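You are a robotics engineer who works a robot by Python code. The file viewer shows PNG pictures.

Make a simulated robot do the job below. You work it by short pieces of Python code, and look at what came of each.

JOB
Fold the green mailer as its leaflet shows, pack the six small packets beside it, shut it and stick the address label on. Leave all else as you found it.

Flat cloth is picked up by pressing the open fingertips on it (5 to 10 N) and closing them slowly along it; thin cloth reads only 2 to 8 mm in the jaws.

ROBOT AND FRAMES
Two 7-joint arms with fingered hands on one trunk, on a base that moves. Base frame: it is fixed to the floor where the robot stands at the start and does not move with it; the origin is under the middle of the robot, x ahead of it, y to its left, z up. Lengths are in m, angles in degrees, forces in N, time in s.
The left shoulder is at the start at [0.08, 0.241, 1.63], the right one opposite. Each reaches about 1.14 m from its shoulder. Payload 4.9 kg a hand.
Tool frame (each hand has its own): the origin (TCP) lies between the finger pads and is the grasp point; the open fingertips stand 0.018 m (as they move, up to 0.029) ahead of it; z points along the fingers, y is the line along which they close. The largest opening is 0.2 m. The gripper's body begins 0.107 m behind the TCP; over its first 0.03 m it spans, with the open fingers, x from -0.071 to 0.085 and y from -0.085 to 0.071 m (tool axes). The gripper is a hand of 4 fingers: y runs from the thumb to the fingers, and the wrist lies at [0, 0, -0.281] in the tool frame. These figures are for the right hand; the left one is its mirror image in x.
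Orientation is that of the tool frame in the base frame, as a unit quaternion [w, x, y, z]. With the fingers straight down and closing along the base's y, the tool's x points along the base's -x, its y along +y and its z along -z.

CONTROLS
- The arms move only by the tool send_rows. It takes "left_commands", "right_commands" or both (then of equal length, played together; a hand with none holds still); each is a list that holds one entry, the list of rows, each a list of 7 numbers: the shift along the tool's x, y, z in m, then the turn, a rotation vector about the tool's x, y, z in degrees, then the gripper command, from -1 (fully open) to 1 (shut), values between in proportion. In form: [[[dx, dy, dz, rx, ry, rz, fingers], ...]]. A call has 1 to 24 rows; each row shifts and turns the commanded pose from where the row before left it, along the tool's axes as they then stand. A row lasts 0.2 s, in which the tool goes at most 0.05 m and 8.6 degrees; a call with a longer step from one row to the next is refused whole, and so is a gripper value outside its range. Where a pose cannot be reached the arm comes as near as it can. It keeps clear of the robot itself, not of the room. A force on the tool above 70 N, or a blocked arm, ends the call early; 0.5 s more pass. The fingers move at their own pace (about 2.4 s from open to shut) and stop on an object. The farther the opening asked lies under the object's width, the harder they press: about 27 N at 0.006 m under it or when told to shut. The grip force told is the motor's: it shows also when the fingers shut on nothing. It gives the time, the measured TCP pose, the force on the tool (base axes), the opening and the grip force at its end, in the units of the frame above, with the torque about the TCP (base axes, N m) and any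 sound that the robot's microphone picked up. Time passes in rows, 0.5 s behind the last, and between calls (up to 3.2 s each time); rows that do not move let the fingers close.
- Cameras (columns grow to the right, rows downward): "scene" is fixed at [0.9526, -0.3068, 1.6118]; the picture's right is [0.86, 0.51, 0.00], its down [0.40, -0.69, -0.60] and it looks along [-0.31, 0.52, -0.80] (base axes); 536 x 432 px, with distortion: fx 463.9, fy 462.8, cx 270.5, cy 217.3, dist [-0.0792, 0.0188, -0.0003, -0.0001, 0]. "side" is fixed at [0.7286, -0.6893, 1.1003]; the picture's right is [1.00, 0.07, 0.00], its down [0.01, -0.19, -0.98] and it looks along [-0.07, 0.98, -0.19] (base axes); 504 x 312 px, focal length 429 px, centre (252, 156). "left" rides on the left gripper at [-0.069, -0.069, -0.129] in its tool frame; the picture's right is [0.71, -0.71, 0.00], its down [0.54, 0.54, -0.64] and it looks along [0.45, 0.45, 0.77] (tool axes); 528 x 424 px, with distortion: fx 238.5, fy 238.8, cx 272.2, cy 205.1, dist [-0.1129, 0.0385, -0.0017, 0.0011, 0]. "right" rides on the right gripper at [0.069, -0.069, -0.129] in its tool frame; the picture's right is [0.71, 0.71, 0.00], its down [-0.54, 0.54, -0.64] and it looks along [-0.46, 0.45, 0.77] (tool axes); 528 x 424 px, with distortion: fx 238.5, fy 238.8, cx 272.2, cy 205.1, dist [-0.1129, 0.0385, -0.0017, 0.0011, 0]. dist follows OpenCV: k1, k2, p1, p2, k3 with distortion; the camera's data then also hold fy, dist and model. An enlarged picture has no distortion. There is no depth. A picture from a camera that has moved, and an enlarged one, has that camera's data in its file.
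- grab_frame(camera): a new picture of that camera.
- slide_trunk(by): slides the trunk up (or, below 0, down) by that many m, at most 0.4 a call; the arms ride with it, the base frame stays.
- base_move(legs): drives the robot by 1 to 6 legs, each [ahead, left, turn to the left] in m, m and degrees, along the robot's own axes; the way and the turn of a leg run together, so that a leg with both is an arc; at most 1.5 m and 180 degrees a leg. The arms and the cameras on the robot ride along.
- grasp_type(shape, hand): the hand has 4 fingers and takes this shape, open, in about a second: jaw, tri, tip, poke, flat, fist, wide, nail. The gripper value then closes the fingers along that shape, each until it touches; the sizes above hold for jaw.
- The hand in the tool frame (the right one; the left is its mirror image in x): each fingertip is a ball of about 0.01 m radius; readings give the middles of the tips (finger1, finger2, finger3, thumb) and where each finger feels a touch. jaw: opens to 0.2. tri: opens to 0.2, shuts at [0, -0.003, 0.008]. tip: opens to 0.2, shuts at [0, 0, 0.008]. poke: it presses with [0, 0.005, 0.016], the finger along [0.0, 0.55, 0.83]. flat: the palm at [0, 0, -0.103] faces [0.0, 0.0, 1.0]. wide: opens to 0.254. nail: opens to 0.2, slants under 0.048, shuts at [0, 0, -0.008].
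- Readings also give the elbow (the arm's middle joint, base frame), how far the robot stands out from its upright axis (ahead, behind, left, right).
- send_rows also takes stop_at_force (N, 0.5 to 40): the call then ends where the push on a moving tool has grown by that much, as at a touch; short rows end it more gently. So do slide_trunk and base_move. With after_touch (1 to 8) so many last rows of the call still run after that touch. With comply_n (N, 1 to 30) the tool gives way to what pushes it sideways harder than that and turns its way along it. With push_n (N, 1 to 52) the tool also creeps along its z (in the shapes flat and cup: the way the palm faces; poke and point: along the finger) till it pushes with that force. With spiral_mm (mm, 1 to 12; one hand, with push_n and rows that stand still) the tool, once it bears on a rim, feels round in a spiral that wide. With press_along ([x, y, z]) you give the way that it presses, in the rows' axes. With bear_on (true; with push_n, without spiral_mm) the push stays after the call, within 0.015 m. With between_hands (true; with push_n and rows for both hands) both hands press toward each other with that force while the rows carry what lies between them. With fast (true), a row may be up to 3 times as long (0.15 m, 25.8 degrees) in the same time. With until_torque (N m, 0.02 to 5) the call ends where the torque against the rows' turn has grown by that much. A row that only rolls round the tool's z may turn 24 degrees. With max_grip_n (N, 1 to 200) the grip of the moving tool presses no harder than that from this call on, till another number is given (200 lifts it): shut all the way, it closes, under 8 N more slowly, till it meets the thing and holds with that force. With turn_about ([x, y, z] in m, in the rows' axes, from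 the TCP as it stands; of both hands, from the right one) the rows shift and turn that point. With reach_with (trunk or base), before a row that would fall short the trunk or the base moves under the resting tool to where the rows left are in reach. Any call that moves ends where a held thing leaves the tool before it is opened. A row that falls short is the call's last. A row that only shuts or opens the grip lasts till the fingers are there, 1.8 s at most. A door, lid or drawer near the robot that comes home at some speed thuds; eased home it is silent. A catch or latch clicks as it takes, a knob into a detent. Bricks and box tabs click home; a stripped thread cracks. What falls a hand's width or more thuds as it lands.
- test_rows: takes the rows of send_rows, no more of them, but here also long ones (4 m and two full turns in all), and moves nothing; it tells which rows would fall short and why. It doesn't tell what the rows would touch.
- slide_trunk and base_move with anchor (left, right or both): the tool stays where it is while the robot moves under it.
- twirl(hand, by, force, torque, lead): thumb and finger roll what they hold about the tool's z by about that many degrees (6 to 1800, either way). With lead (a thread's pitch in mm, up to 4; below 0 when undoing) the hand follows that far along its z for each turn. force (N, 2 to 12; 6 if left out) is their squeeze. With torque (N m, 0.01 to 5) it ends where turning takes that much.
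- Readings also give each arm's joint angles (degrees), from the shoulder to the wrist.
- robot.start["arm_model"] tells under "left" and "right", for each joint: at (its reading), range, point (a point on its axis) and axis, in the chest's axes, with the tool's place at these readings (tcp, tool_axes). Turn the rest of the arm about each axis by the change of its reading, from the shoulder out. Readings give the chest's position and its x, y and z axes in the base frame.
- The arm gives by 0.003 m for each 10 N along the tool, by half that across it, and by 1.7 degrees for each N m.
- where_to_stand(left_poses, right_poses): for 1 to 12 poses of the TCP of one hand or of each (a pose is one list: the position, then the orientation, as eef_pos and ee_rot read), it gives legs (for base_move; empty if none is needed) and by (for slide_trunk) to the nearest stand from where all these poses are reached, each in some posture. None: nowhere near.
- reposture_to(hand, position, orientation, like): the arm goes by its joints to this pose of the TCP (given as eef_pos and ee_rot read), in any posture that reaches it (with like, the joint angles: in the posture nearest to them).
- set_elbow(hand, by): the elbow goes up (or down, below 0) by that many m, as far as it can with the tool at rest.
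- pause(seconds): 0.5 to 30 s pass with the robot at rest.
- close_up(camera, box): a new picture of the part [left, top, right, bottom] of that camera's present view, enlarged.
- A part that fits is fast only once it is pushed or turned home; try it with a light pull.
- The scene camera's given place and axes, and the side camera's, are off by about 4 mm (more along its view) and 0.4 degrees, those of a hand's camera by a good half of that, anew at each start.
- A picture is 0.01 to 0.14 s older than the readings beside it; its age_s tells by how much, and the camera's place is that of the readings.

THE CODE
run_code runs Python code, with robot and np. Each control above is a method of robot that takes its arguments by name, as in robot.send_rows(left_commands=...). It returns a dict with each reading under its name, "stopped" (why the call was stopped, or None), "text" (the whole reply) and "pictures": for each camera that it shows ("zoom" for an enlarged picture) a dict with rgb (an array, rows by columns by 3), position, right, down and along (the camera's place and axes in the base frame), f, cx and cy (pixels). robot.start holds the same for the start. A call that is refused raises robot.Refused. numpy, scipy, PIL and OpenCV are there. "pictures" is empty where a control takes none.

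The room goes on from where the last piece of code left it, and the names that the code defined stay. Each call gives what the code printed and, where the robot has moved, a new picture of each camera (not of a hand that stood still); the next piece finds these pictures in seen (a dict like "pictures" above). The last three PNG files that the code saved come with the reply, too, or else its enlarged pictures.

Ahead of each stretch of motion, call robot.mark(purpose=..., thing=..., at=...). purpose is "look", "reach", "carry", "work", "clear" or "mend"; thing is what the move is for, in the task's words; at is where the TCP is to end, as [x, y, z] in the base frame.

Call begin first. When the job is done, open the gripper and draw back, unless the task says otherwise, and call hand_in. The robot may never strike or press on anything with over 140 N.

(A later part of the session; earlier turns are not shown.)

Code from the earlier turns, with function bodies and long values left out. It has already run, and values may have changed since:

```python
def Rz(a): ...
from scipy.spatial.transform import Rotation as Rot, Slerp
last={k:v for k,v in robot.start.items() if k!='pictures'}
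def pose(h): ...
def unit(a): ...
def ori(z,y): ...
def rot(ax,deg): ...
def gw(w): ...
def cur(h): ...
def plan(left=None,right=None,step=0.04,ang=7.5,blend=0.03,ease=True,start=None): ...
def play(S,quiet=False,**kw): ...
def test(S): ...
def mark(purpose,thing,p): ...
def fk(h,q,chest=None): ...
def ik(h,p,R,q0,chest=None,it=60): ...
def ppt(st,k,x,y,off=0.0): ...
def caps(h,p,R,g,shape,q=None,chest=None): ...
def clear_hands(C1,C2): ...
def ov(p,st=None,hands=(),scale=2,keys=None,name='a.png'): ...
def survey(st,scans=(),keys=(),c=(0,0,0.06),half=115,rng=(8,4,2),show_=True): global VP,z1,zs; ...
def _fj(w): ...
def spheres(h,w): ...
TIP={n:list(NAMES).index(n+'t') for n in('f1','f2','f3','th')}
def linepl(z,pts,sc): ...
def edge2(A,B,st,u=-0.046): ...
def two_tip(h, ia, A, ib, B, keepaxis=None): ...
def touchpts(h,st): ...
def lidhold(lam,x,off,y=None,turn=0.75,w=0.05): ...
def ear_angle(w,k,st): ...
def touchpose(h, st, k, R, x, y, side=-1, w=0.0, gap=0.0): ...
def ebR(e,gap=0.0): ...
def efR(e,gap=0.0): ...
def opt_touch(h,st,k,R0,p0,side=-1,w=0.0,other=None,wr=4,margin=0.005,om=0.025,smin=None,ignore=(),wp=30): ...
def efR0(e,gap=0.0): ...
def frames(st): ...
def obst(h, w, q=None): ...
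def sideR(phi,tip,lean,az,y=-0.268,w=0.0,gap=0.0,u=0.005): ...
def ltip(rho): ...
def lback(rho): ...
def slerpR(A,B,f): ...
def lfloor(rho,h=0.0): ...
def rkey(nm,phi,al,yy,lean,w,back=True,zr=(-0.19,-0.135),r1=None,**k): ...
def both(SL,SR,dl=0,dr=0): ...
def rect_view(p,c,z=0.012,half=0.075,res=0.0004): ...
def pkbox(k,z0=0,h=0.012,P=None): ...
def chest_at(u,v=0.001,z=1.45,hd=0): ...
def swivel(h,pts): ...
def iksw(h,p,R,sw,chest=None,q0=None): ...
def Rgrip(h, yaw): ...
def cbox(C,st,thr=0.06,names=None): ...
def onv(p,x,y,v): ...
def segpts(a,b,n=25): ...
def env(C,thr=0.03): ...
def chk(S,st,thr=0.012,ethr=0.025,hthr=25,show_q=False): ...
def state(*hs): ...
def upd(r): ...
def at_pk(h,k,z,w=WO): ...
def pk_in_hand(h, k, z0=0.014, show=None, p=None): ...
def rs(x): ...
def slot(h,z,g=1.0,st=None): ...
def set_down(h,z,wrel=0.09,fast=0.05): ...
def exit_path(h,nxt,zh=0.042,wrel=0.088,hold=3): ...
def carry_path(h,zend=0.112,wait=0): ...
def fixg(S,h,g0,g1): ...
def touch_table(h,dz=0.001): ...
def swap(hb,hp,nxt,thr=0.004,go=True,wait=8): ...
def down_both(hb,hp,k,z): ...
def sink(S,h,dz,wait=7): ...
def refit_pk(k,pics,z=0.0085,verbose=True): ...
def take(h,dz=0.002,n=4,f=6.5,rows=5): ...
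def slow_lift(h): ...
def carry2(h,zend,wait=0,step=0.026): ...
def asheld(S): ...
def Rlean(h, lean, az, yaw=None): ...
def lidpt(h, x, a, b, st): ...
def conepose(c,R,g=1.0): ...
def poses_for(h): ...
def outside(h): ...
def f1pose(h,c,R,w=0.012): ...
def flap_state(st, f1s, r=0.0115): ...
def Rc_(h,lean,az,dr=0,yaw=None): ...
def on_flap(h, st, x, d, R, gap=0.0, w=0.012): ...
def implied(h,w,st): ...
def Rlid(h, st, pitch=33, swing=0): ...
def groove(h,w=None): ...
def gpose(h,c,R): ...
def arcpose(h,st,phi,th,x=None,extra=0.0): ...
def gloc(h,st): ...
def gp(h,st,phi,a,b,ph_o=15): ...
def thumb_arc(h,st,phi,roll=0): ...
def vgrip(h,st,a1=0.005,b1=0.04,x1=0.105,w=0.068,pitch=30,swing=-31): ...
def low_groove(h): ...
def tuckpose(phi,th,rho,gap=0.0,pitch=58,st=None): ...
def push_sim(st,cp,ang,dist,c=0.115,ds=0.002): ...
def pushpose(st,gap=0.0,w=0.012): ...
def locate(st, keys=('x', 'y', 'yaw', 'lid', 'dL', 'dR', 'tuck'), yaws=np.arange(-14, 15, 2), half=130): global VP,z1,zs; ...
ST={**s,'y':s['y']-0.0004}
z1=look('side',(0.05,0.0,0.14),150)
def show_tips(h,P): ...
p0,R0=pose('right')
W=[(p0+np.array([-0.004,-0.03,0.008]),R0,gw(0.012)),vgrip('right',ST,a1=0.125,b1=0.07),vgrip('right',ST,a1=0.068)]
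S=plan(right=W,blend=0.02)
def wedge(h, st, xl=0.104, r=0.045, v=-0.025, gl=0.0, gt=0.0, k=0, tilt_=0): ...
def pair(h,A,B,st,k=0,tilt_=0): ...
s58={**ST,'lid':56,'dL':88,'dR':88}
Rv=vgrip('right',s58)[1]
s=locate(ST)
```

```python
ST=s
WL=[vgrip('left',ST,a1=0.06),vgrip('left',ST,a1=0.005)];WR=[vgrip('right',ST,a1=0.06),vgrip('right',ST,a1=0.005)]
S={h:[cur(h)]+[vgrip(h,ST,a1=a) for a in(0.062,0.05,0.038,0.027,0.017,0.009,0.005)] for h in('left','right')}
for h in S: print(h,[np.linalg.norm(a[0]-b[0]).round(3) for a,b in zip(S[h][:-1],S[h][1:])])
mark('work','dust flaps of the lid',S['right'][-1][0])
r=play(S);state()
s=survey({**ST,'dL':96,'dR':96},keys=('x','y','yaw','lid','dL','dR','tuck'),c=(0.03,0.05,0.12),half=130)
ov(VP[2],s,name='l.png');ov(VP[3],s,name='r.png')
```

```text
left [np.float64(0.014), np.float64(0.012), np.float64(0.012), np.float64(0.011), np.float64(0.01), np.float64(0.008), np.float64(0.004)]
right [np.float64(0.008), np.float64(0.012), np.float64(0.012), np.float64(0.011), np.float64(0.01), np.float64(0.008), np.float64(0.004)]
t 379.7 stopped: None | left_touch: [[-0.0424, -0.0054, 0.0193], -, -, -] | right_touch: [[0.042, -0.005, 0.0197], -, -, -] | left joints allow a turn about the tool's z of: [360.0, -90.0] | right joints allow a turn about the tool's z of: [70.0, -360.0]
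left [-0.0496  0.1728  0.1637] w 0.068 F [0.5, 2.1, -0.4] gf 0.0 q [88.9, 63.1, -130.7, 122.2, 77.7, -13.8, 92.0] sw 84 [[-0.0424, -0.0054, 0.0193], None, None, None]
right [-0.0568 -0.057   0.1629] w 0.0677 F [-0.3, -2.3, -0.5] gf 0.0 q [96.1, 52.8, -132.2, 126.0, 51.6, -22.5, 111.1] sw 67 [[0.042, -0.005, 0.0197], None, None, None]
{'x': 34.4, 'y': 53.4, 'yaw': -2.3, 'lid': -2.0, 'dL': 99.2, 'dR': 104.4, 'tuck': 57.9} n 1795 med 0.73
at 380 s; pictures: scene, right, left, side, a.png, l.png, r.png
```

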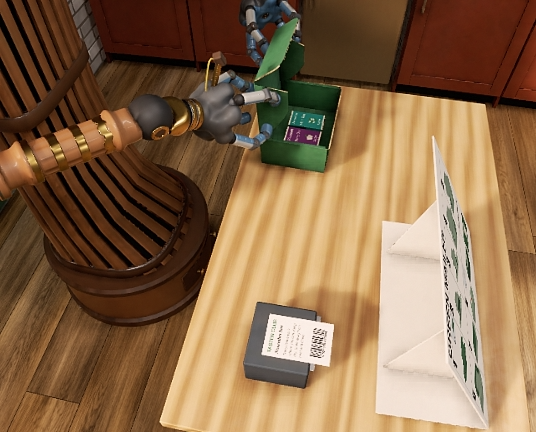

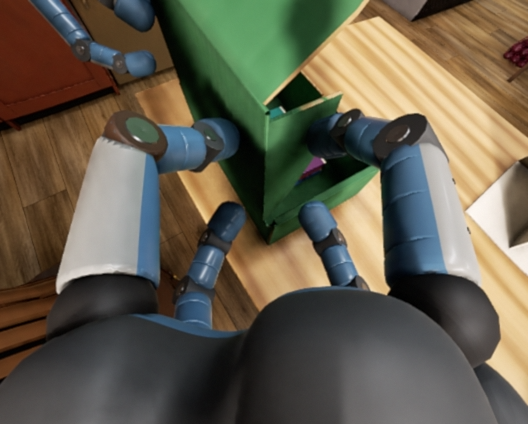

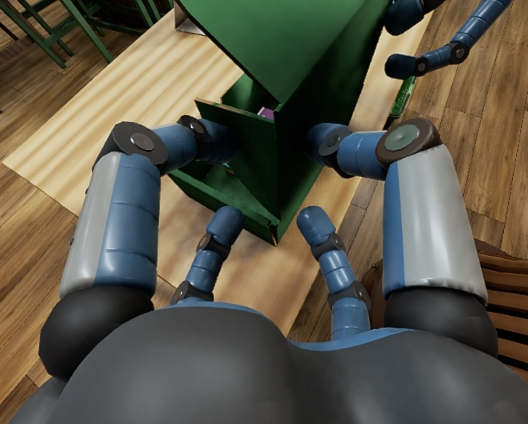

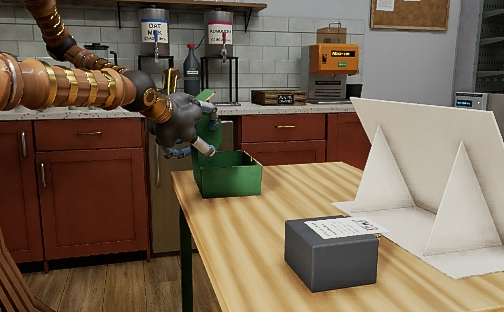

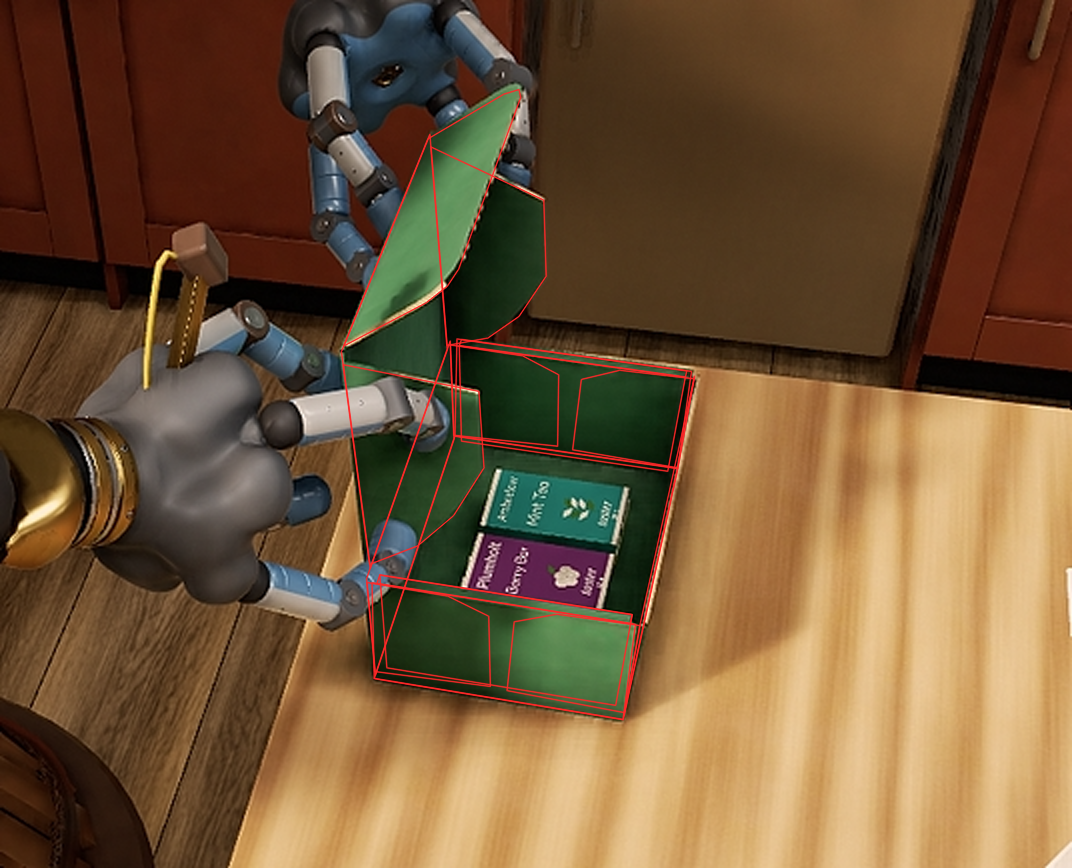

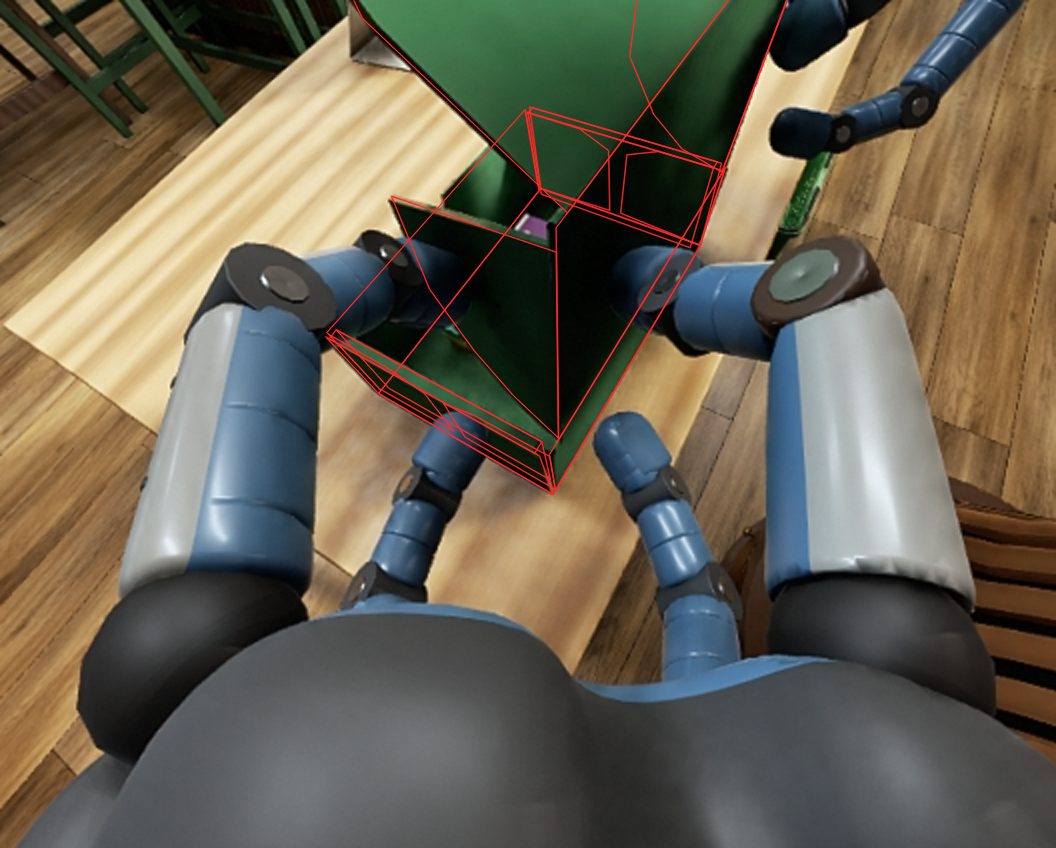

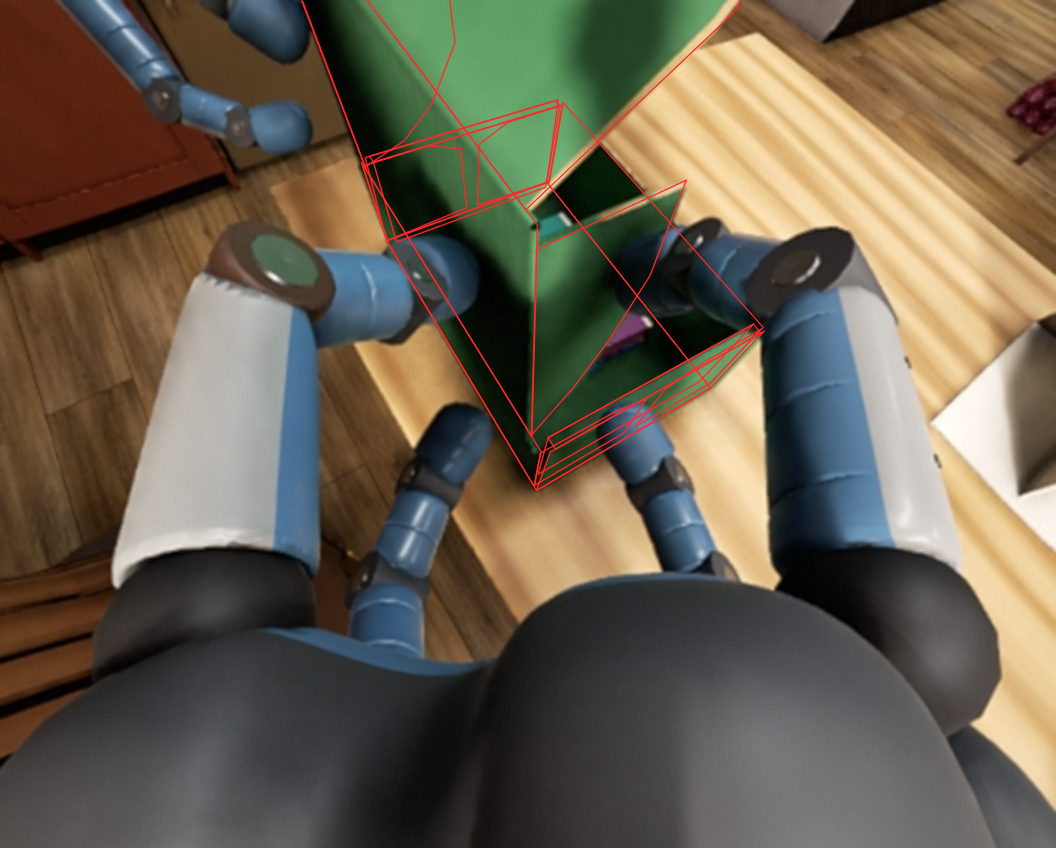

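```python
ST={**ST,'x':0.0345,'y':0.0533}
phis=[-4,-1,4,10,16,22,28,34,40,46,51,55,57]
S={h:[cur(h)]+[vgrip(h,{**ST,'lid':p},a1=0.007) for p in phis[1:]] for h in('left','right')}
chk(S,lambda t:{**ST,'lid':np.interp(t,np.linspace(0,1,len(phis)),phis),'dL':97,'dR':97},thr=0.005)
test(S)
```

```text
0 ('left', {'f1d:dL': 0, 'thd:lid': 1, 'f1t:dL': 1, 'tht:lid': 2}) ('right', {'f1d:dR': -2, 'f1t:dR': -2, 'thd:lid': 0, 'tht:lid': 0})
1 ('left', {'f1d:dL': 0, 'f1t:dL': 0, 'thd:lid': 2, 'tht:lid': 2}) ('right', {'f1d:dR': 0, 'f1t:dR': 0, 'thd:lid': 2, 'tht:lid': 2})
2 ('left', {'f1d:dL': 0, 'f1t:dL': 0, 'thd:lid': 2, 'tht:lid': 2}) ('right', {'f1d:dR': 0, 'f1t:dR': 0, 'thd:lid': 2, 'tht:lid': 2})
3 ('left', {'f1d:dL': 0, 'f1t:dL': 0, 'thd:lid': 2, 'tht:lid': 2}) ('right', {'f1d:dR': 0, 'f1t:dR': 0, 'thd:lid': 2, 'tht:lid': 2})
4 ('left', {'f1d:dL': 0, 'f1t:dL': 0, 'thd:lid': 2, 'tht:lid': 2}) ('right', {'f1d:dR': 0, 'f1t:dR': 0, 'thd:lid': 2, 'tht:lid': 2})
5 ('left', {'f1d:dL': 0, 'f1t:dL': 0, 'thd:lid': 2, 'tht:lid': 2}) ('right', {'f1d:dR': 0, 'f1t:dR': 0, 'thd:lid': 2, 'tht:lid': 2})
6 ('left', {'f1d:dL': 0, 'f1t:dL': 0, 'thd:lid': 2, 'tht:lid': 2}) ('right', {'f1d:dR': 0, 'f1t:dR': 0, 'thd:lid': 2, 'tht:lid': 2})
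7 ('left', {'f1d:dL': 0, 'f1t:dL': 0, 'thd:lid': 2, 'tht:lid': 2}) ('right', {'f1d:dR': 0, 'f1t:dR': 0, 'thd:lid': 2, 'tht:lid': 2})
8 ('left', {'f1d:dL': 0, 'f1t:dL': 0, 'thd:lid': 2, 'tht:lid': 2}) ('right', {'f1d:dR': 0, 'f1t:dR': 0, 'thd:lid': 2, 'tht:lid': 2})
9 ('left', {'f1d:dL': 0, 'f1t:dL': 0, 'thd:lid': 2, 'tht:lid': 2}) ('right', {'f1d:dR': 0, 'f1t:dR': 0, 'thd:lid': 2, 'tht:lid': 2})
10 ('left', {'f1d:dL': 0, 'f1t:dL': 0, 'thd:lid': 2, 'tht:lid': 2}) ('right', {'f1d:dR': 0, 'f1t:dR': 0, 'thd:lid': 2, 'tht:lid': 2})
11 ('left', {'f1d:dL': 0, 'f1t:dL': 0, 'thd:lid': 2, 'tht:lid': 2}) ('right', {'f1d:dR': 0, 'f1t:dR': 0, 'thd:lid': 2, 'tht:lid': 2})
12 ('left', {'f1d:dL': 0, 'f1t:dL': 0, 'thd:lid': 2, 'tht:lid': 2}) ('left', 'q', [56, 66, -109, 88, 118, -58, 115], 'sw', 87) ('right', {'f1d:dR': 0, 'f1t:dR': 0, 'thd:lid': 2, 'tht:lid': 2}) ('right', 'q', [60, 58, -104, 94, 105, -60, 126], 'sw', 75)
every row is in reach
left fingertips at the last pose, as now bent (base frame): [[0.563, 0.626, 0.888], [0.505, 0.634, 0.869], [0.485, 0.595, 0.913], [0.543, 0.585, 0.932]]
right fingertips at the last pose, as now bent (base frame): [[0.63, 0.411, 0.888], [0.588, 0.371, 0.871], [0.548, 0.392, 0.913], [0.591, 0.433, 0.932]]
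at 380 s; pictures: scene, side
```

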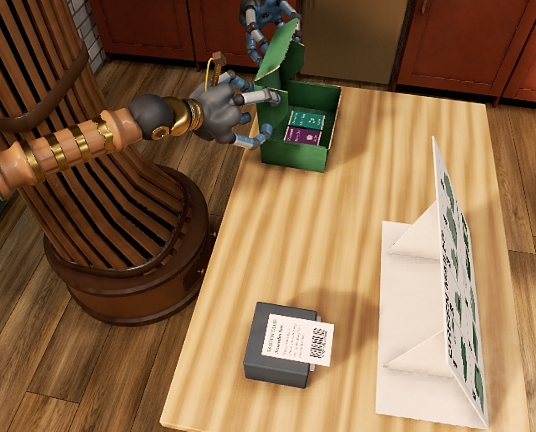

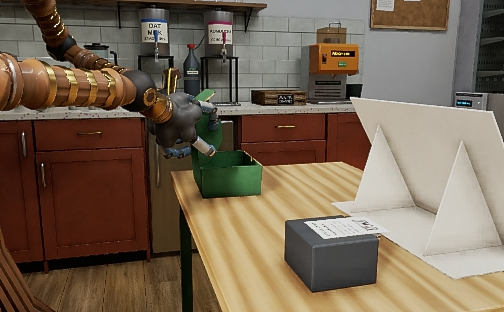

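```python
mark('work','lid with its dust flaps held in',S['right'][-1][0])
r=play(S);state()
s=survey({**ST,'lid':56,'dL':97,'dR':97},keys=('x','y','yaw','lid','dL','dR','tuck'),c=(0.05,0.05,0.10),half=110)
ov(VP[2],s,name='l.png');ov(VP[3],s,name='r.png')
```

```text
t 382.6 stopped: None | left_touch: [[-0.043, -0.0059, 0.0196], -, -, [-0.0072, -0.0399, 0.0112]] | right_touch: [[0.0419, -0.0056, 0.0188], -, -, [0.0073, -0.0412, 0.0124]] | left joints allow a turn about the tool's z of: [290.0, -80.0] | right joints allow a turn about the tool's z of: [80.0, -300.0]
left [0.0266 0.1692 0.1275] w 0.0673 F [0.0, 2.1, 0.1] gf 0.0 q [57.3, 66.8, -109.6, 90.3, 117.6, -57.5, 115.4] sw 87 [[-0.043, -0.0059, 0.0196], None, None, [-0.0072, -0.0399, 0.0112]]
right [ 0.0177 -0.0622  0.1262] w 0.0681 F [0.3, -0.9, 0.2] gf 0.0 q [61.0, 58.0, -103.9, 94.9, 104.4, -60.2, 126.0] sw 74 [[0.0419, -0.0056, 0.0188], None, None, [0.0073, -0.0412, 0.0124]]
{'x': 37.0, 'y': 52.2, 'yaw': -1.9, 'lid': 55.1, 'dL': 101.0, 'dR': 102.2, 'tuck': 52.6} n 1082 med 0.79
at 383 s; pictures: scene, right, left, side, a.png, l.png, r.png
```

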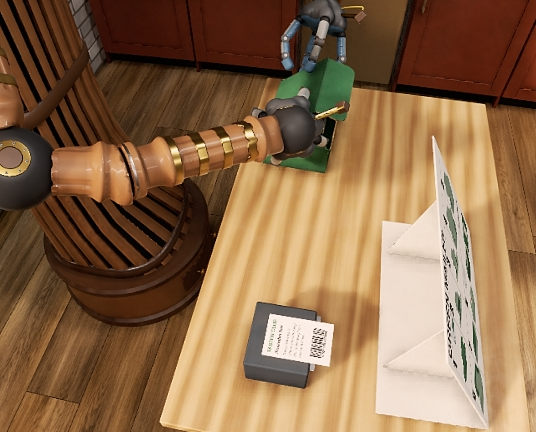

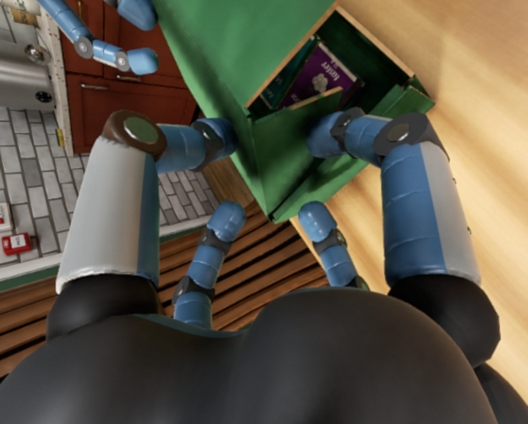

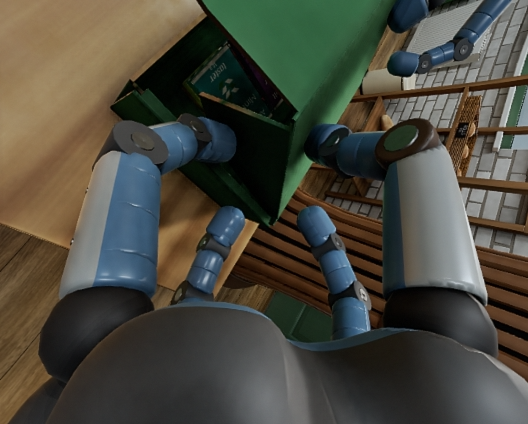

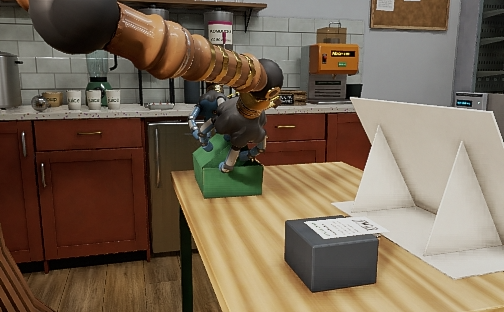

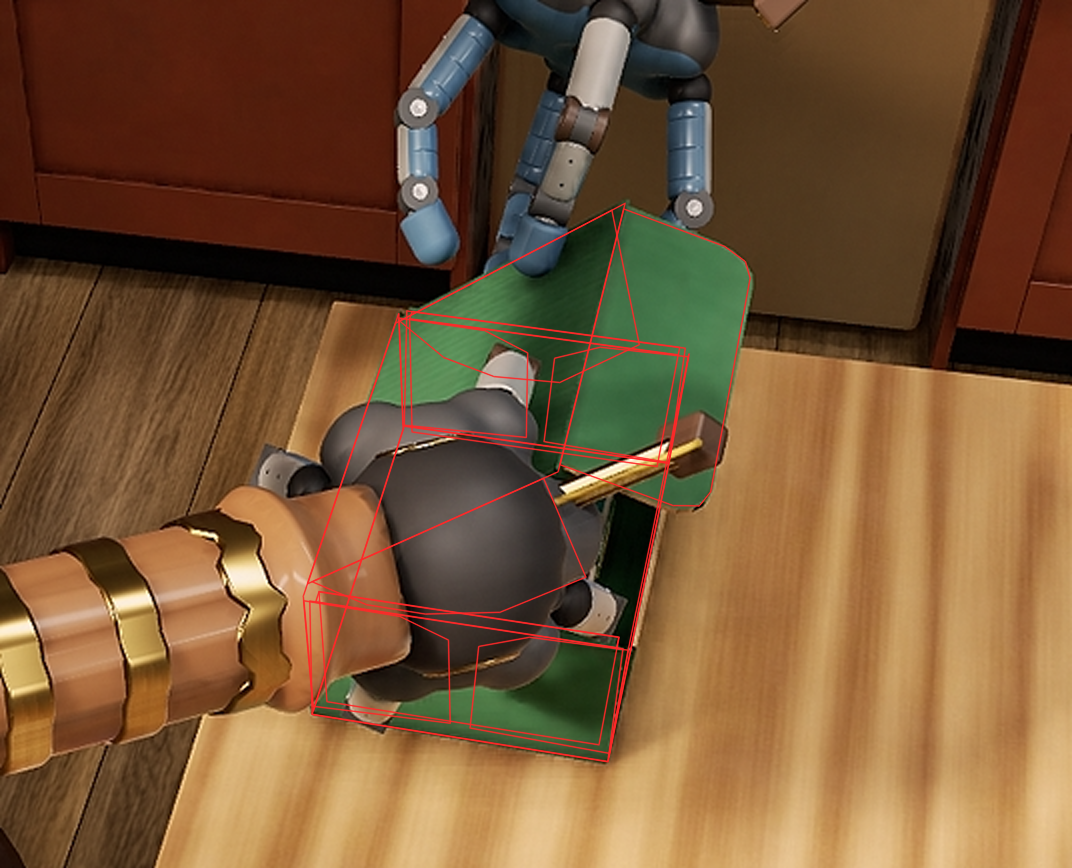

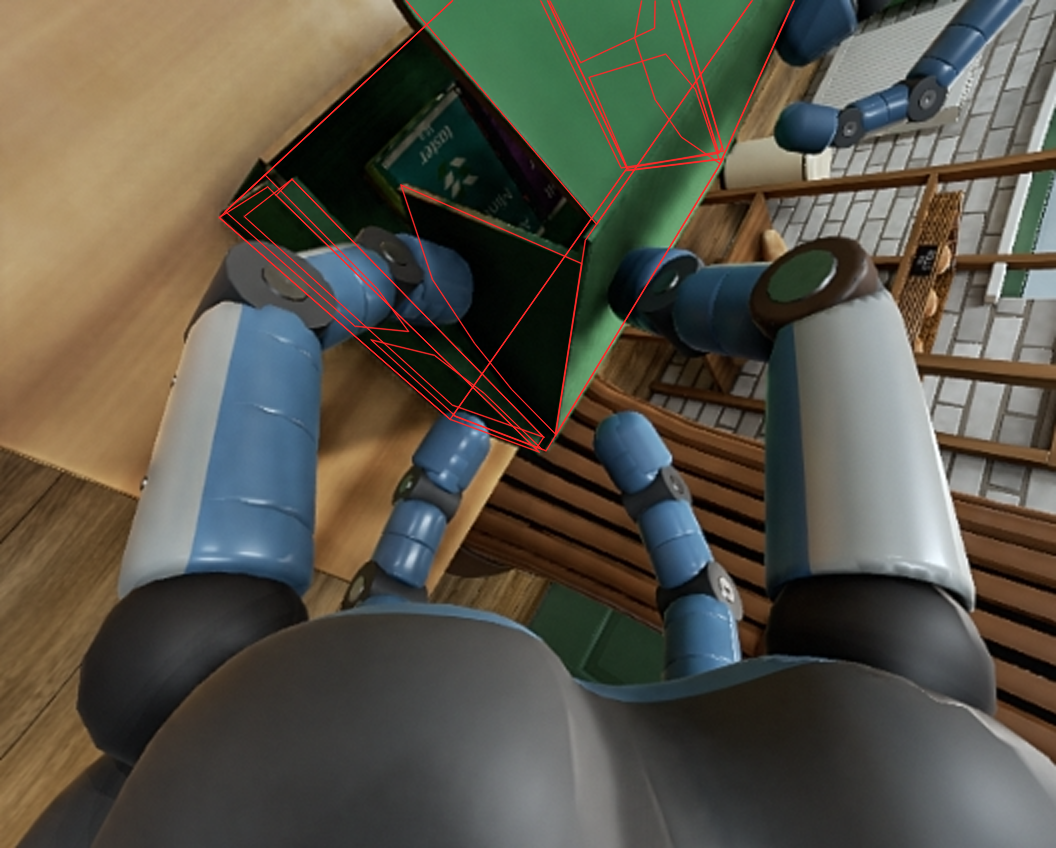

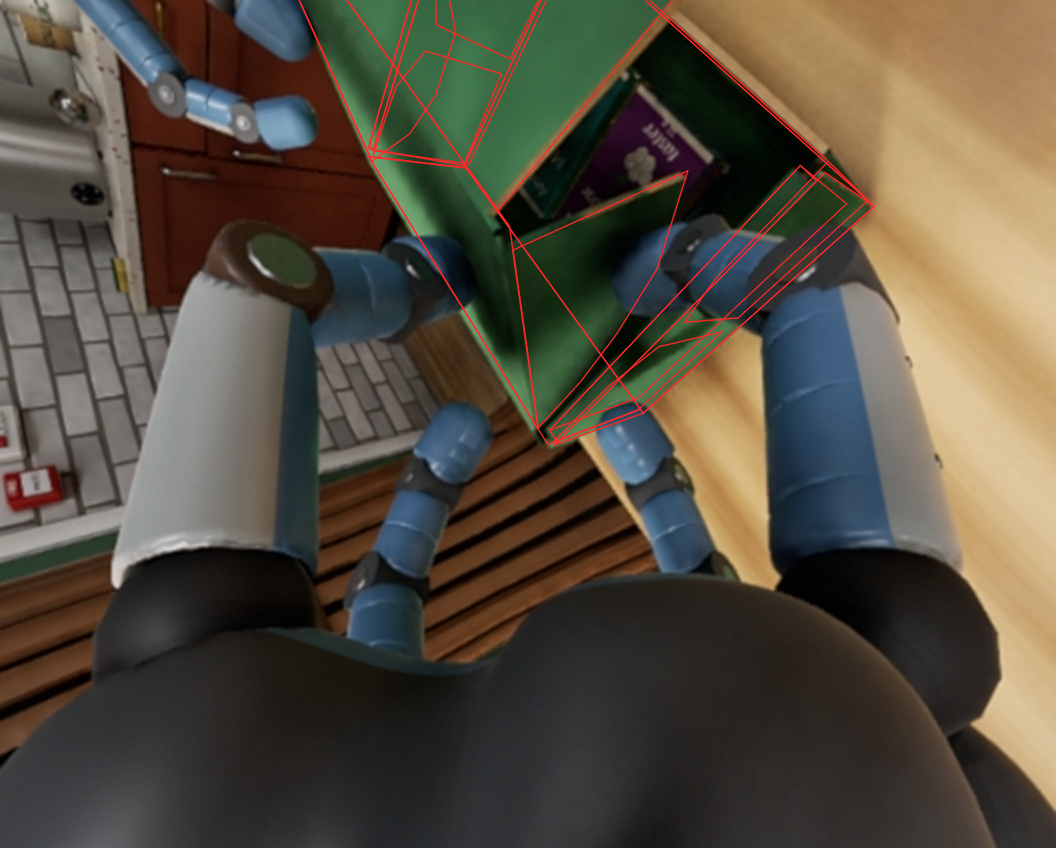

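```python
SV={**ST,'lid':57}   # frame in which the hands now stand
ST={**s,'dL':88,'dR':88}
XL,RR,VV=0.106,0.040,-0.022
Pw=wedge('right',ST,XL,RR,VV,k=1)
Pg=wedge('right',ST,XL,RR,VV,gl=0.014,gt=0.014,k=1)
Pa=vgrip('right',SV,a1=0.019)
Pb=vgrip('right',SV,a1=0.04,b1=0.028)
Pc=(Pw[0]+np.array([-0.02,-0.085,0.035]),slerpR(Pb[1],Pw[1],0.55),Pw[2])
Pd=(Pw[0]+np.array([0,-0.02,0.028]),slerpR(Pb[1],Pw[1],0.93),Pw[2])
La=vgrip('left',SV,a1=0.019)
S1={'left':[cur('left'),vgrip('left',SV,a1=0.013),La],'right':[cur('right'),vgrip('right',SV,a1=0.013),Pa]}
S2=plan(right=[Pb,Pc,Pd,(Pw[0]+np.array([0,0,0.004]),Pw[1],Pw[2])],blend=0.015,start={'right':Pa},step=0.03)
S={'right':S1['right']+S2['right'][1:]};S['left']=S1['left']+[La]*(len(S['right'])-3)
chk(S,ST,thr=0.012,hthr=45)
print(len(S['right']),show_tips('right',Pw))
q=last['right_joint angles']
for ph,th in((55,53),(55,80),(55,110),(70,110)):
    st={**ST,'lid':ph,'tuck':th};P=wedge('right',st,XL,RR,VV,k=1);q,e=ik('right',P[0],P[1],q,None,200)
    C=caps('right',*P,'jaw',q);cb=cbox(C,st,0.012)
    print(ph,th,round(0.1*(1-P[2]),4),q.round(),round(e,4),{k:cb[k] for k in sorted(cb,key=cb.get)[:12]},env(C,0.06),clear_hands(caps('left',*La,'jaw',last['left_joint angles']),C))
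```

```text
0 ('left', {'f1d:dL': -6, 'f1t:dL': -6, 'thd:lid': -1, 'tht:lid': 0}) ('right', {'f1d:dR': -7, 'f1t:dR': -7, 'thd:lid': -1, 'tht:lid': 0})
1 ('left', {'thd:lid': 0, 'tht:lid': 0, 'f1d:dL': 0, 'f1t:dL': 1}) ('right', {'f1d:dR': -1, 'f1t:dR': -1, 'thd:lid': 0, 'tht:lid': 0})
2 ('left', {'thd:lid': -1, 'tht:lid': 0, 'thd:dL': 4, 'tht:dL': 5}) ('right', {'thd:lid': 0, 'tht:lid': 1, 'f1d:dR': 5, 'f1t:dR': 5})
3 ('left', {'thd:lid': -1, 'tht:lid': 0, 'thd:dL': 4, 'tht:dL': 5}) ('right', {'thd:lid': 8, 'tht:lid': 8, 'thd:dR': 8, 'tht:dR': 8})
4 ('left', {'thd:lid': -1, 'tht:lid': 0, 'thd:dL': 4, 'tht:dL': 5})
5 ('left', {'thd:lid': -1, 'tht:lid': 0, 'thd:dL': 4, 'tht:dL': 5})
6 ('left', {'thd:lid': -1, 'tht:lid': 0, 'thd:dL': 4, 'tht:dL': 5})
7 ('left', {'thd:lid': -1, 'tht:lid': 0, 'thd:dL': 4, 'tht:dL': 5})
8 ('left', {'thd:lid': -1, 'tht:lid': 0, 'thd:dL': 4, 'tht:dL': 5})
9 ('left', {'thd:lid': -1, 'tht:lid': 0, 'thd:dL': 4, 'tht:dL': 5})
10 ('left', {'thd:lid': -1, 'tht:lid': 0, 'thd:dL': 4, 'tht:dL': 5})
11 ('left', {'thd:lid': -1, 'tht:lid': 0, 'thd:dL': 4, 'tht:dL': 5}) ('right', {'f2t:lid': 11, 'f2d:lid': 12})
12 ('left', {'thd:lid': -1, 'tht:lid': 0, 'thd:dL': 4, 'tht:dL': 5}) ('left', 'q', [58, 67, -109, 88, 119, -59, 114], 'sw', 87) ('right', {'f2t:lid': 3, 'f3t:lid': 3, 'f2d:lid': 4, 'f3d:lid': 4}) ('right', 'q', [2, 25, -34, 104, 7, -114, 171], 'sw', 14) (40, 'thd/f3m')
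13 ({'f1': [0.113, -0.015, 0.172], 'f2': [0.031, -0.012, 0.154], 'f3': [0.034, 0.073, 0.154], 'th': [0.116, 0.07, 0.172]}, [0.012, 0.031, 0.446])
55 53 0.0996 [   2.   25.  -34.  104.    7. -114.  171.] 0.0002 {'f2t:lid': 0, 'f3t:lid': 0, 'f1t:tuck': 0, 'tht:tuck': 0, 'f2d:lid': 1, 'f3d:lid': 1, 'f1d:tuck': 1, 'thd:tuck': 1} {} (39, 'thd/f3m')
55 80 0.0909 [   4.   30.  -34.   93.   19. -114.  171.] 0.029 {'f2t:lid': 0, 'f3t:lid': 0, 'f1t:tuck': 0, 'tht:tuck': 0, 'f2d:lid': 1, 'f3d:lid': 1, 'f1d:tuck': 1, 'thd:tuck': 1} {} (40, 'thm/f3m')
55 110 0.074 [   6.   41.  -41.   74.   38. -114.  171.] 0.0508 {'f2d:lid': 1, 'f2t:lid': 1, 'f3d:lid': 1, 'f3t:lid': 1, 'f1d:tuck': 1, 'f1t:tuck': 1, 'thd:tuck': 1, 'tht:tuck': 1} {} (43, 'thm/f3m')
70 110 0.074 [  -0.   53.  -47.   46.   54. -114.  171.] 0.0159 {'f2d:lid': 1, 'f2t:lid': 1, 'f3d:lid': 1, 'f3t:lid': 1, 'f1d:tuck': 1, 'f1t:tuck': 1, 'thd:tuck': 1, 'tht:tuck': 1, 'f1d:front': 7, 'thd:front': 7, 'f1t:front': 10, 'tht:front': 10} {} (37, 'thm/f3p')
at 383 s; pictures: none, as the robot has not moved
```

```python
for h in('right','left'):
  for k in (0,1,2,3):
    for sw in (75,50):
        q=last[h+'_joint angles'];out=[]
        for ph,th in((55,53),(55,110),(70,110)):
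            st={**ST,'lid':ph,'tuck':th};P=wedge(h,st,XL,RR,VV if h=='right' else -VV,k=k);res=iksw(h,P[0],P[1],sw,None,q);q=res[0]
            out.append((np.round(q).astype(int).tolist(),round(res[1],3)))
        print(h,k,sw,out)
```

```text
right 0 75 [([28, 66, -96, 104, 54, -88, 123], np.float64(0.0)), ([21, 67, -90, 79, 80, -93, 106], np.float64(0.0)), ([10, 65, -86, 53, 89, -100, 91], np.float64(0.0))]
right 0 50 [([27, 47, -79, 104, 38, -102, 109], np.float64(0.0)), ([17, 52, -68, 79, 60, -109, 101], np.float64(0.0)), ([6, 55, -61, 53, 66, -111, 88], np.float64(0.0))]
right 1 75 [([4, 25, -37, 104, 9, -113, 172], np.float64(1.299)), ([6, 41, -41, 75, 38, -115, 172], np.float64(44.052)), ([0, 52, -47, 48, 53, -115, 172], np.float64(11.353))]
right 1 50 [([4, 25, -36, 104, 9, -113, 172], np.float64(0.755)), ([6, 40, -41, 75, 38, -115, 172], np.float64(44.035)), ([0, 52, -46, 48, 53, -115, 172], np.float64(11.287))]
right 2 75 [([43, 76, -138, 120, 164, 53, 172], np.float64(245.281)), ([44, 85, -141, 110, 164, 14, 172], np.float64(343.078)), ([-4, 67, -147, 2, 164, -98, 172], np.float64(348.991))]
right 2 50 [([43, 76, -138, 120, 164, 53, 172], np.float64(245.284)), ([45, 85, -141, 110, 164, 14, 172], np.float64(343.081)), ([-4, 67, -147, 2, 164, -98, 172], np.float64(348.991))]
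right 3 75 [([28, 66, -96, 104, 54, -88, 33], np.float64(0.0)), ([21, 67, -90, 79, 80, -93, 16], np.float64(0.0)), ([10, 65, -86, 53, 89, -100, 1], np.float64(0.0))]
right 3 50 [([27, 47, -79, 104, 38, -102, 19], np.float64(0.0)), ([17, 52, -68, 79, 60, -109, 11], np.float64(0.0)), ([6, 55, -61, 53, 66, -111, -2], np.float64(0.0))]
left 0 75 [([32, 66, -96, 105, 54, -87, 28], np.float64(0.0)), ([23, 67, -90, 81, 79, -95, 12], np.float64(0.0)), ([11, 65, -86, 54, 87, -101, -3], np.float64(0.0))]
left 0 50 [([32, 47, -80, 105, 38, -101, 13], np.float64(0.0)), ([20, 51, -69, 81, 60, -110, 6], np.float64(0.0)), ([8, 55, -61, 54, 64, -113, -6], np.float64(0.0))]
left 1 75 [([44, 83, -140, 120, 164, 44, 172], np.float64(235.149)), ([41, 92, -143, 106, 164, 1, 172], np.float64(329.449)), ([-4, 68, -147, 2, 160, -100, 172], np.float64(328.061))]
left 1 50 [([44, 83, -140, 120, 164, 44, 172], np.float64(235.152)), ([41, 92, -143, 106, 164, 1, 172], np.float64(329.451)), ([-4, 68, -147, 2, 160, -100, 172], np.float64(328.061))]
left 2 75 [([10, 111, -147, 94, 134, -29, 172], np.float64(93.14)), ([3, 104, -147, 79, 143, -52, 172], np.float64(10.631)), ([8, 79, -116, 52, 118, -86, 172], np.float64(4.636))]
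left 2 50 [([10, 111, -147, 94, 134, -29, 172], np.float64(93.14)), ([3, 104, -147, 79, 143, -52, 172], np.float64(10.633)), ([6, 53, -55, 53, 59, -115, 172], np.float64(2.047))]
left 3 75 [([32, 66, -96, 105, 54, -87, 118], np.float64(0.0)), ([23, 67, -90, 81, 79, -95, 102], np.float64(0.0)), ([11, 65, -86, 54, 87, -101, 87], np.float64(0.0))]
left 3 50 [([32, 47, -80, 105, 38, -101, 103], np.float64(0.0)), ([20, 51, -69, 81, 60, -110, 96], np.float64(0.0)), ([8, 55, -61, 54, 64, -113, 84], np.float64(0.0))]
at 383 s; pictures: none, as the robot has not moved
```

```python
XL,RR,VV=0.106,0.040,-0.025
Pw=wedge('right',ST,XL,RR,VV,k=0)
Pc=(Pw[0]+np.array([-0.02,-0.095,0.03]),slerpR(Pb[1],Pw[1],0.5),Pw[2])
Pd=(Pw[0]+np.array([0,-0.025,0.028]),slerpR(Pb[1],Pw[1],0.92),Pw[2])
S2=plan(right=[Pb,Pc,Pd,(Pw[0]+np.array([0,0,0.004]),Pw[1],Pw[2])],blend=0.015,start={'right':Pa},step=0.03)
S={'right':S1['right']+S2['right'][1:]};S['left']=S1['left']+[La]*(len(S['right'])-3)
q=last['right_joint angles'];CL=caps('left',*La,'jaw',last['left_joint angles'])
for i,P in enumerate(S['right']):
    q,e=ik('right',P[0],P[1],q,None,200);C=caps('right',*P,'jaw',q);cb=cbox(C,ST,0.02)
    print(i,q.round(),round(swivel('right',fk('right',q)[2])),round(e,4),{k:cb[k] for k in sorted(cb,key=cb.get)[:4]},clear_hands(CL,C))
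for ph,th in((55,53),(55,80),(55,110),(70,110)):
    st={**ST,'lid':ph,'tuck':th};P=wedge('right',st,XL,RR,VV,k=0);q,e=ik('right',P[0],P[1],q,None,200)
    C=caps('right',*P,'jaw',q);cb=cbox(C,st,0.012)
    print(ph,th,round(0.1*(1-P[2]),4),q.round(),round(e,4),{k:cb[k] for k in sorted(cb,key=cb.get)[8:12]},env(C,0.06),clear_hands(CL,C))
```

```text
0 [  60.   58. -103.   94.  105.  -60.  126.] 74 0.0001 {'f1d:dR': -7, 'f1t:dR': -7, 'thd:lid': -1, 'tht:lid': 0} (149, 'thm/thm')
1 [  61.   58. -104.   94.  105.  -61.  126.] 74 0.0 {'f1d:dR': -1, 'f1t:dR': -1, 'thd:lid': 0, 'tht:lid': 0} (155, 'thm/thm')
2 [  61.   58. -104.   94.  105.  -61.  125.] 74 0.0 {'thd:lid': 0, 'tht:lid': 1, 'f1d:dR': 5, 'f1t:dR': 5} (161, 'thm/thm')
3 [  63.   59. -104.   95.  105.  -62.  125.] 75 0.0002 {'thd:lid': 7, 'thd:dR': 7, 'tht:lid': 8, 'tht:dR': 8} (173, 'thm/thm')
4 [  62.   62. -103.   97.  103.  -62.  125.] 77 0.0 {'thd:lid': 18, 'tht:lid': 18, 'thd:dR': 18, 'tht:dR': 18} (174, 'thm/thm')
5 [  59.   65. -103.   98.  101.  -63.  126.] 79 0.0 {'f1d:dR': 13, 'f1t:dR': 14} (164, 'thm/thd')
6 [  56.   68. -102.  100.   98.  -63.  126.] 81 0.0 {'f1t:dR': 11, 'f1d:tuck': 12, 'f1d:dR': 12, 'f1d:lid': 13} (156, 'thm/thm')
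7 [  53.   71. -102.  101.   95.  -64.  127.] 83 0.0 {'f1d:tuck': 4, 'f1t:tuck': 4, 'f1t:lid': 11, 'f1d:lid': 12} (149, 'thm/thm')
8 [  50.   74. -102.  102.   92.  -65.  127.] 86 0.0 {'f1t:tuck': 11, 'f1d:tuck': 12} (142, 'thm/thd')
9 [  47.   77. -102.  103.   89.  -66.  127.] 88 0.0 {} (133, 'thm/thm')
10 [  43.   79. -103.  104.   85.  -66.  129.] 90 0.0 {} (117, 'thm/thm')
11 [  39.   81. -104.  105.   81.  -67.  130.] 92 0.0 {} (101, 'thm/thm')
12 [  35.   83. -106.  105.   76.  -68.  131.] 94 0.0 {'f2t:tuck': 18, 'f2d:tuck': 19} (86, 'thm/thm')
13 [  31.   84. -107.  106.   73.  -70.  131.] 97 0.0 {'f2d:tuck': 19, 'f2t:tuck': 19} (72, 'thm/thm')
14 [  27.   85. -109.  105.   68.  -71.  133.] 98 0.0 {'f2t:tuck': 11, 'f3t:lid': 12, 'tht:lid': 12, 'f2d:tuck': 12} (51, 'thm/thm')
15 [  25.   84. -110.  104.   66.  -71.  133.] 99 0.0 {'f3t:lid': 3, 'tht:lid': 3, 'f3d:lid': 4, 'thd:lid': 4} (42, 'thd/thm')
55 53 0.0996 [  25.   84. -111.  104.   66.  -71.  133.] 0.0 {} {} (42, 'thd/thm')
55 80 0.0909 [  23.   82. -108.   93.   82.  -73.  120.] 0.0 {} {} (43, 'thm/thm')
55 110 0.074 [  19.   79. -105.   80.   96.  -80.  107.] 0.0 {} {} (46, 'thm/thm')
70 110 0.074 [   9.   74. -103.   53.  106.  -91.   90.] 0.0 {'f1d:front': 7, 'f2d:front': 7, 'f1t:front': 10, 'f2t:front': 10} {} (40, 'thm/thp')
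at 383 s; pictures: none, as the robot has not moved
```

```python
Pb=vgrip('right',SV,a1=0.048,b1=0.028)
Pc=(Pw[0]+np.array([-0.025,-0.125,0.028]),slerpR(Pb[1],Pw[1],0.45),Pw[2])
Pd=(Pw[0]+np.array([0,-0.025,0.03]),slerpR(Pb[1],Pw[1],0.92),Pw[2])
S2=plan(right=[Pb,Pc,Pd,(Pw[0]+np.array([0,0,0.004]),Pw[1],Pw[2])],blend=0.015,start={'right':Pa},step=0.03)
S={'right':S1['right']+S2['right'][1:]};S['left']=S1['left']+[La]*(len(S['right'])-3)
q=last['right_joint angles']
for i,P in enumerate(S['right']):
    q,e=ik('right',P[0],P[1],q,None,200);C=caps('right',*P,'jaw',q);cb=cbox(C,ST,0.025)
    print(i,round(e,4),{k:cb[k] for k in sorted(cb,key=cb.get)[:3]},clear_hands(CL,C))
test(S)
```

```text
0 0.0001 {'f1d:dR': -7, 'f1t:dR': -7, 'thd:lid': -1} (149, 'thm/thm')
1 0.0 {'f1d:dR': -1, 'f1t:dR': -1, 'thd:lid': 0} (155, 'thm/thm')
2 0.0 {'thd:lid': 0, 'tht:lid': 1, 'f1d:dR': 5} (161, 'thm/thm')
3 0.0002 {'thd:lid': 6, 'tht:lid': 6, 'thd:dR': 6} (175, 'thm/thm')
4 0.0 {'thd:lid': 19, 'tht:lid': 19, 'thd:dR': 19} (186, 'thm/thm')
5 0.0 {} (180, 'thm/thd')
6 0.0 {} (175, 'thm/thm')
7 0.0 {} (171, 'thm/thd')
8 0.0 {} (169, 'thm/thm')
9 0.0 {'f1t:tuck': 23, 'f1d:tuck': 24} (152, 'thm/thm')
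10 0.0 {'f1t:tuck': 24, 'f1d:tuck': 25} (131, 'thm/thm')
11 0.0 {} (111, 'thm/thm')
12 0.0 {'f2t:tuck': 22, 'f2d:tuck': 24} (92, 'thm/thm')
13 0.0 {'f2t:tuck': 20, 'f2d:tuck': 21} (73, 'thm/thm')
14 0.0 {'f3t:lid': 12, 'f2t:tuck': 12, 'f3d:lid': 13} (51, 'thm/thm')
15 0.0 {'f3t:lid': 3, 'tht:lid': 3, 'f3d:lid': 4} (42, 'thd/thm')
every row is in reach
left fingertips at the last pose, as now bent (base frame): [[0.559, 0.637, 0.888], [0.501, 0.646, 0.869], [0.48, 0.607, 0.913], [0.539, 0.597, 0.931]]
right fingertips at the last pose, as now bent (base frame): [[0.636, 0.537, 0.954], [0.653, 0.478, 0.954], [0.596, 0.459, 0.941], [0.578, 0.519, 0.94]]
at 383 s; pictures: scene, side
```

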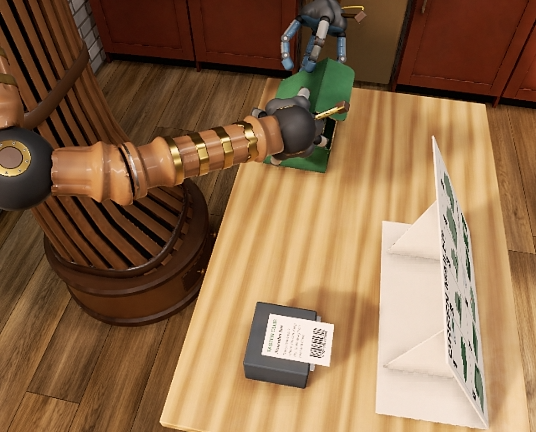

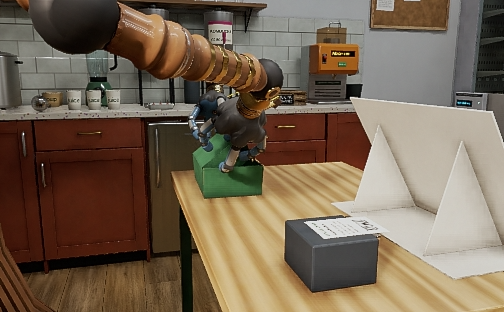

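```python
mark('reach','tuck flap of the lid',S['right'][-1][0])
r=play(S);state()
s=survey(ST,keys=('x','y','yaw','lid','dL','dR','tuck'),c=(0.05,0.05,0.10),half=110)
ov(z1,s,name='b.png');ov(VP[2],s,name='l.png');ov(VP[3],s,name='r.png')
```

```text
t 386.1 stopped: None | left_touch: [-, -, -, [-0.0067, -0.0403, 0.0114]] | right_touch: [-, -, [-0.0589, 0.0051, 0.0194], -] | left joints allow a turn about the tool's z of: [290.0, -80.0] | right joints allow a turn about the tool's z of: [90.0, -310.0]
left [0.0245 0.1817 0.125 ] w 0.0683 F [-0.6, -0.8, 0.4] gf 0.1 q [58.3, 66.7, -109.4, 89.8, 118.0, -58.8, 114.5] sw 87 [None, None, None, [-0.0067, -0.0403, 0.0114]]
right [0.0717 0.0272 0.1753] w 0.1001 F [0.2, -0.4, 1.4] gf 0.0 q [25.0, 84.2, -110.1, 105.0, 65.7, -71.8, 133.9] sw 99 [None, None, [-0.0589, 0.0051, 0.0194], None]
{'x': 37.5, 'y': 52.0, 'yaw': -2.2, 'lid': 55.1, 'dL': 87.1, 'dR': 89.5, 'tuck': 54.7} n 1171 med 0.76
at 386 s; pictures: scene, right, left, side, b.png, l.png, r.png
```

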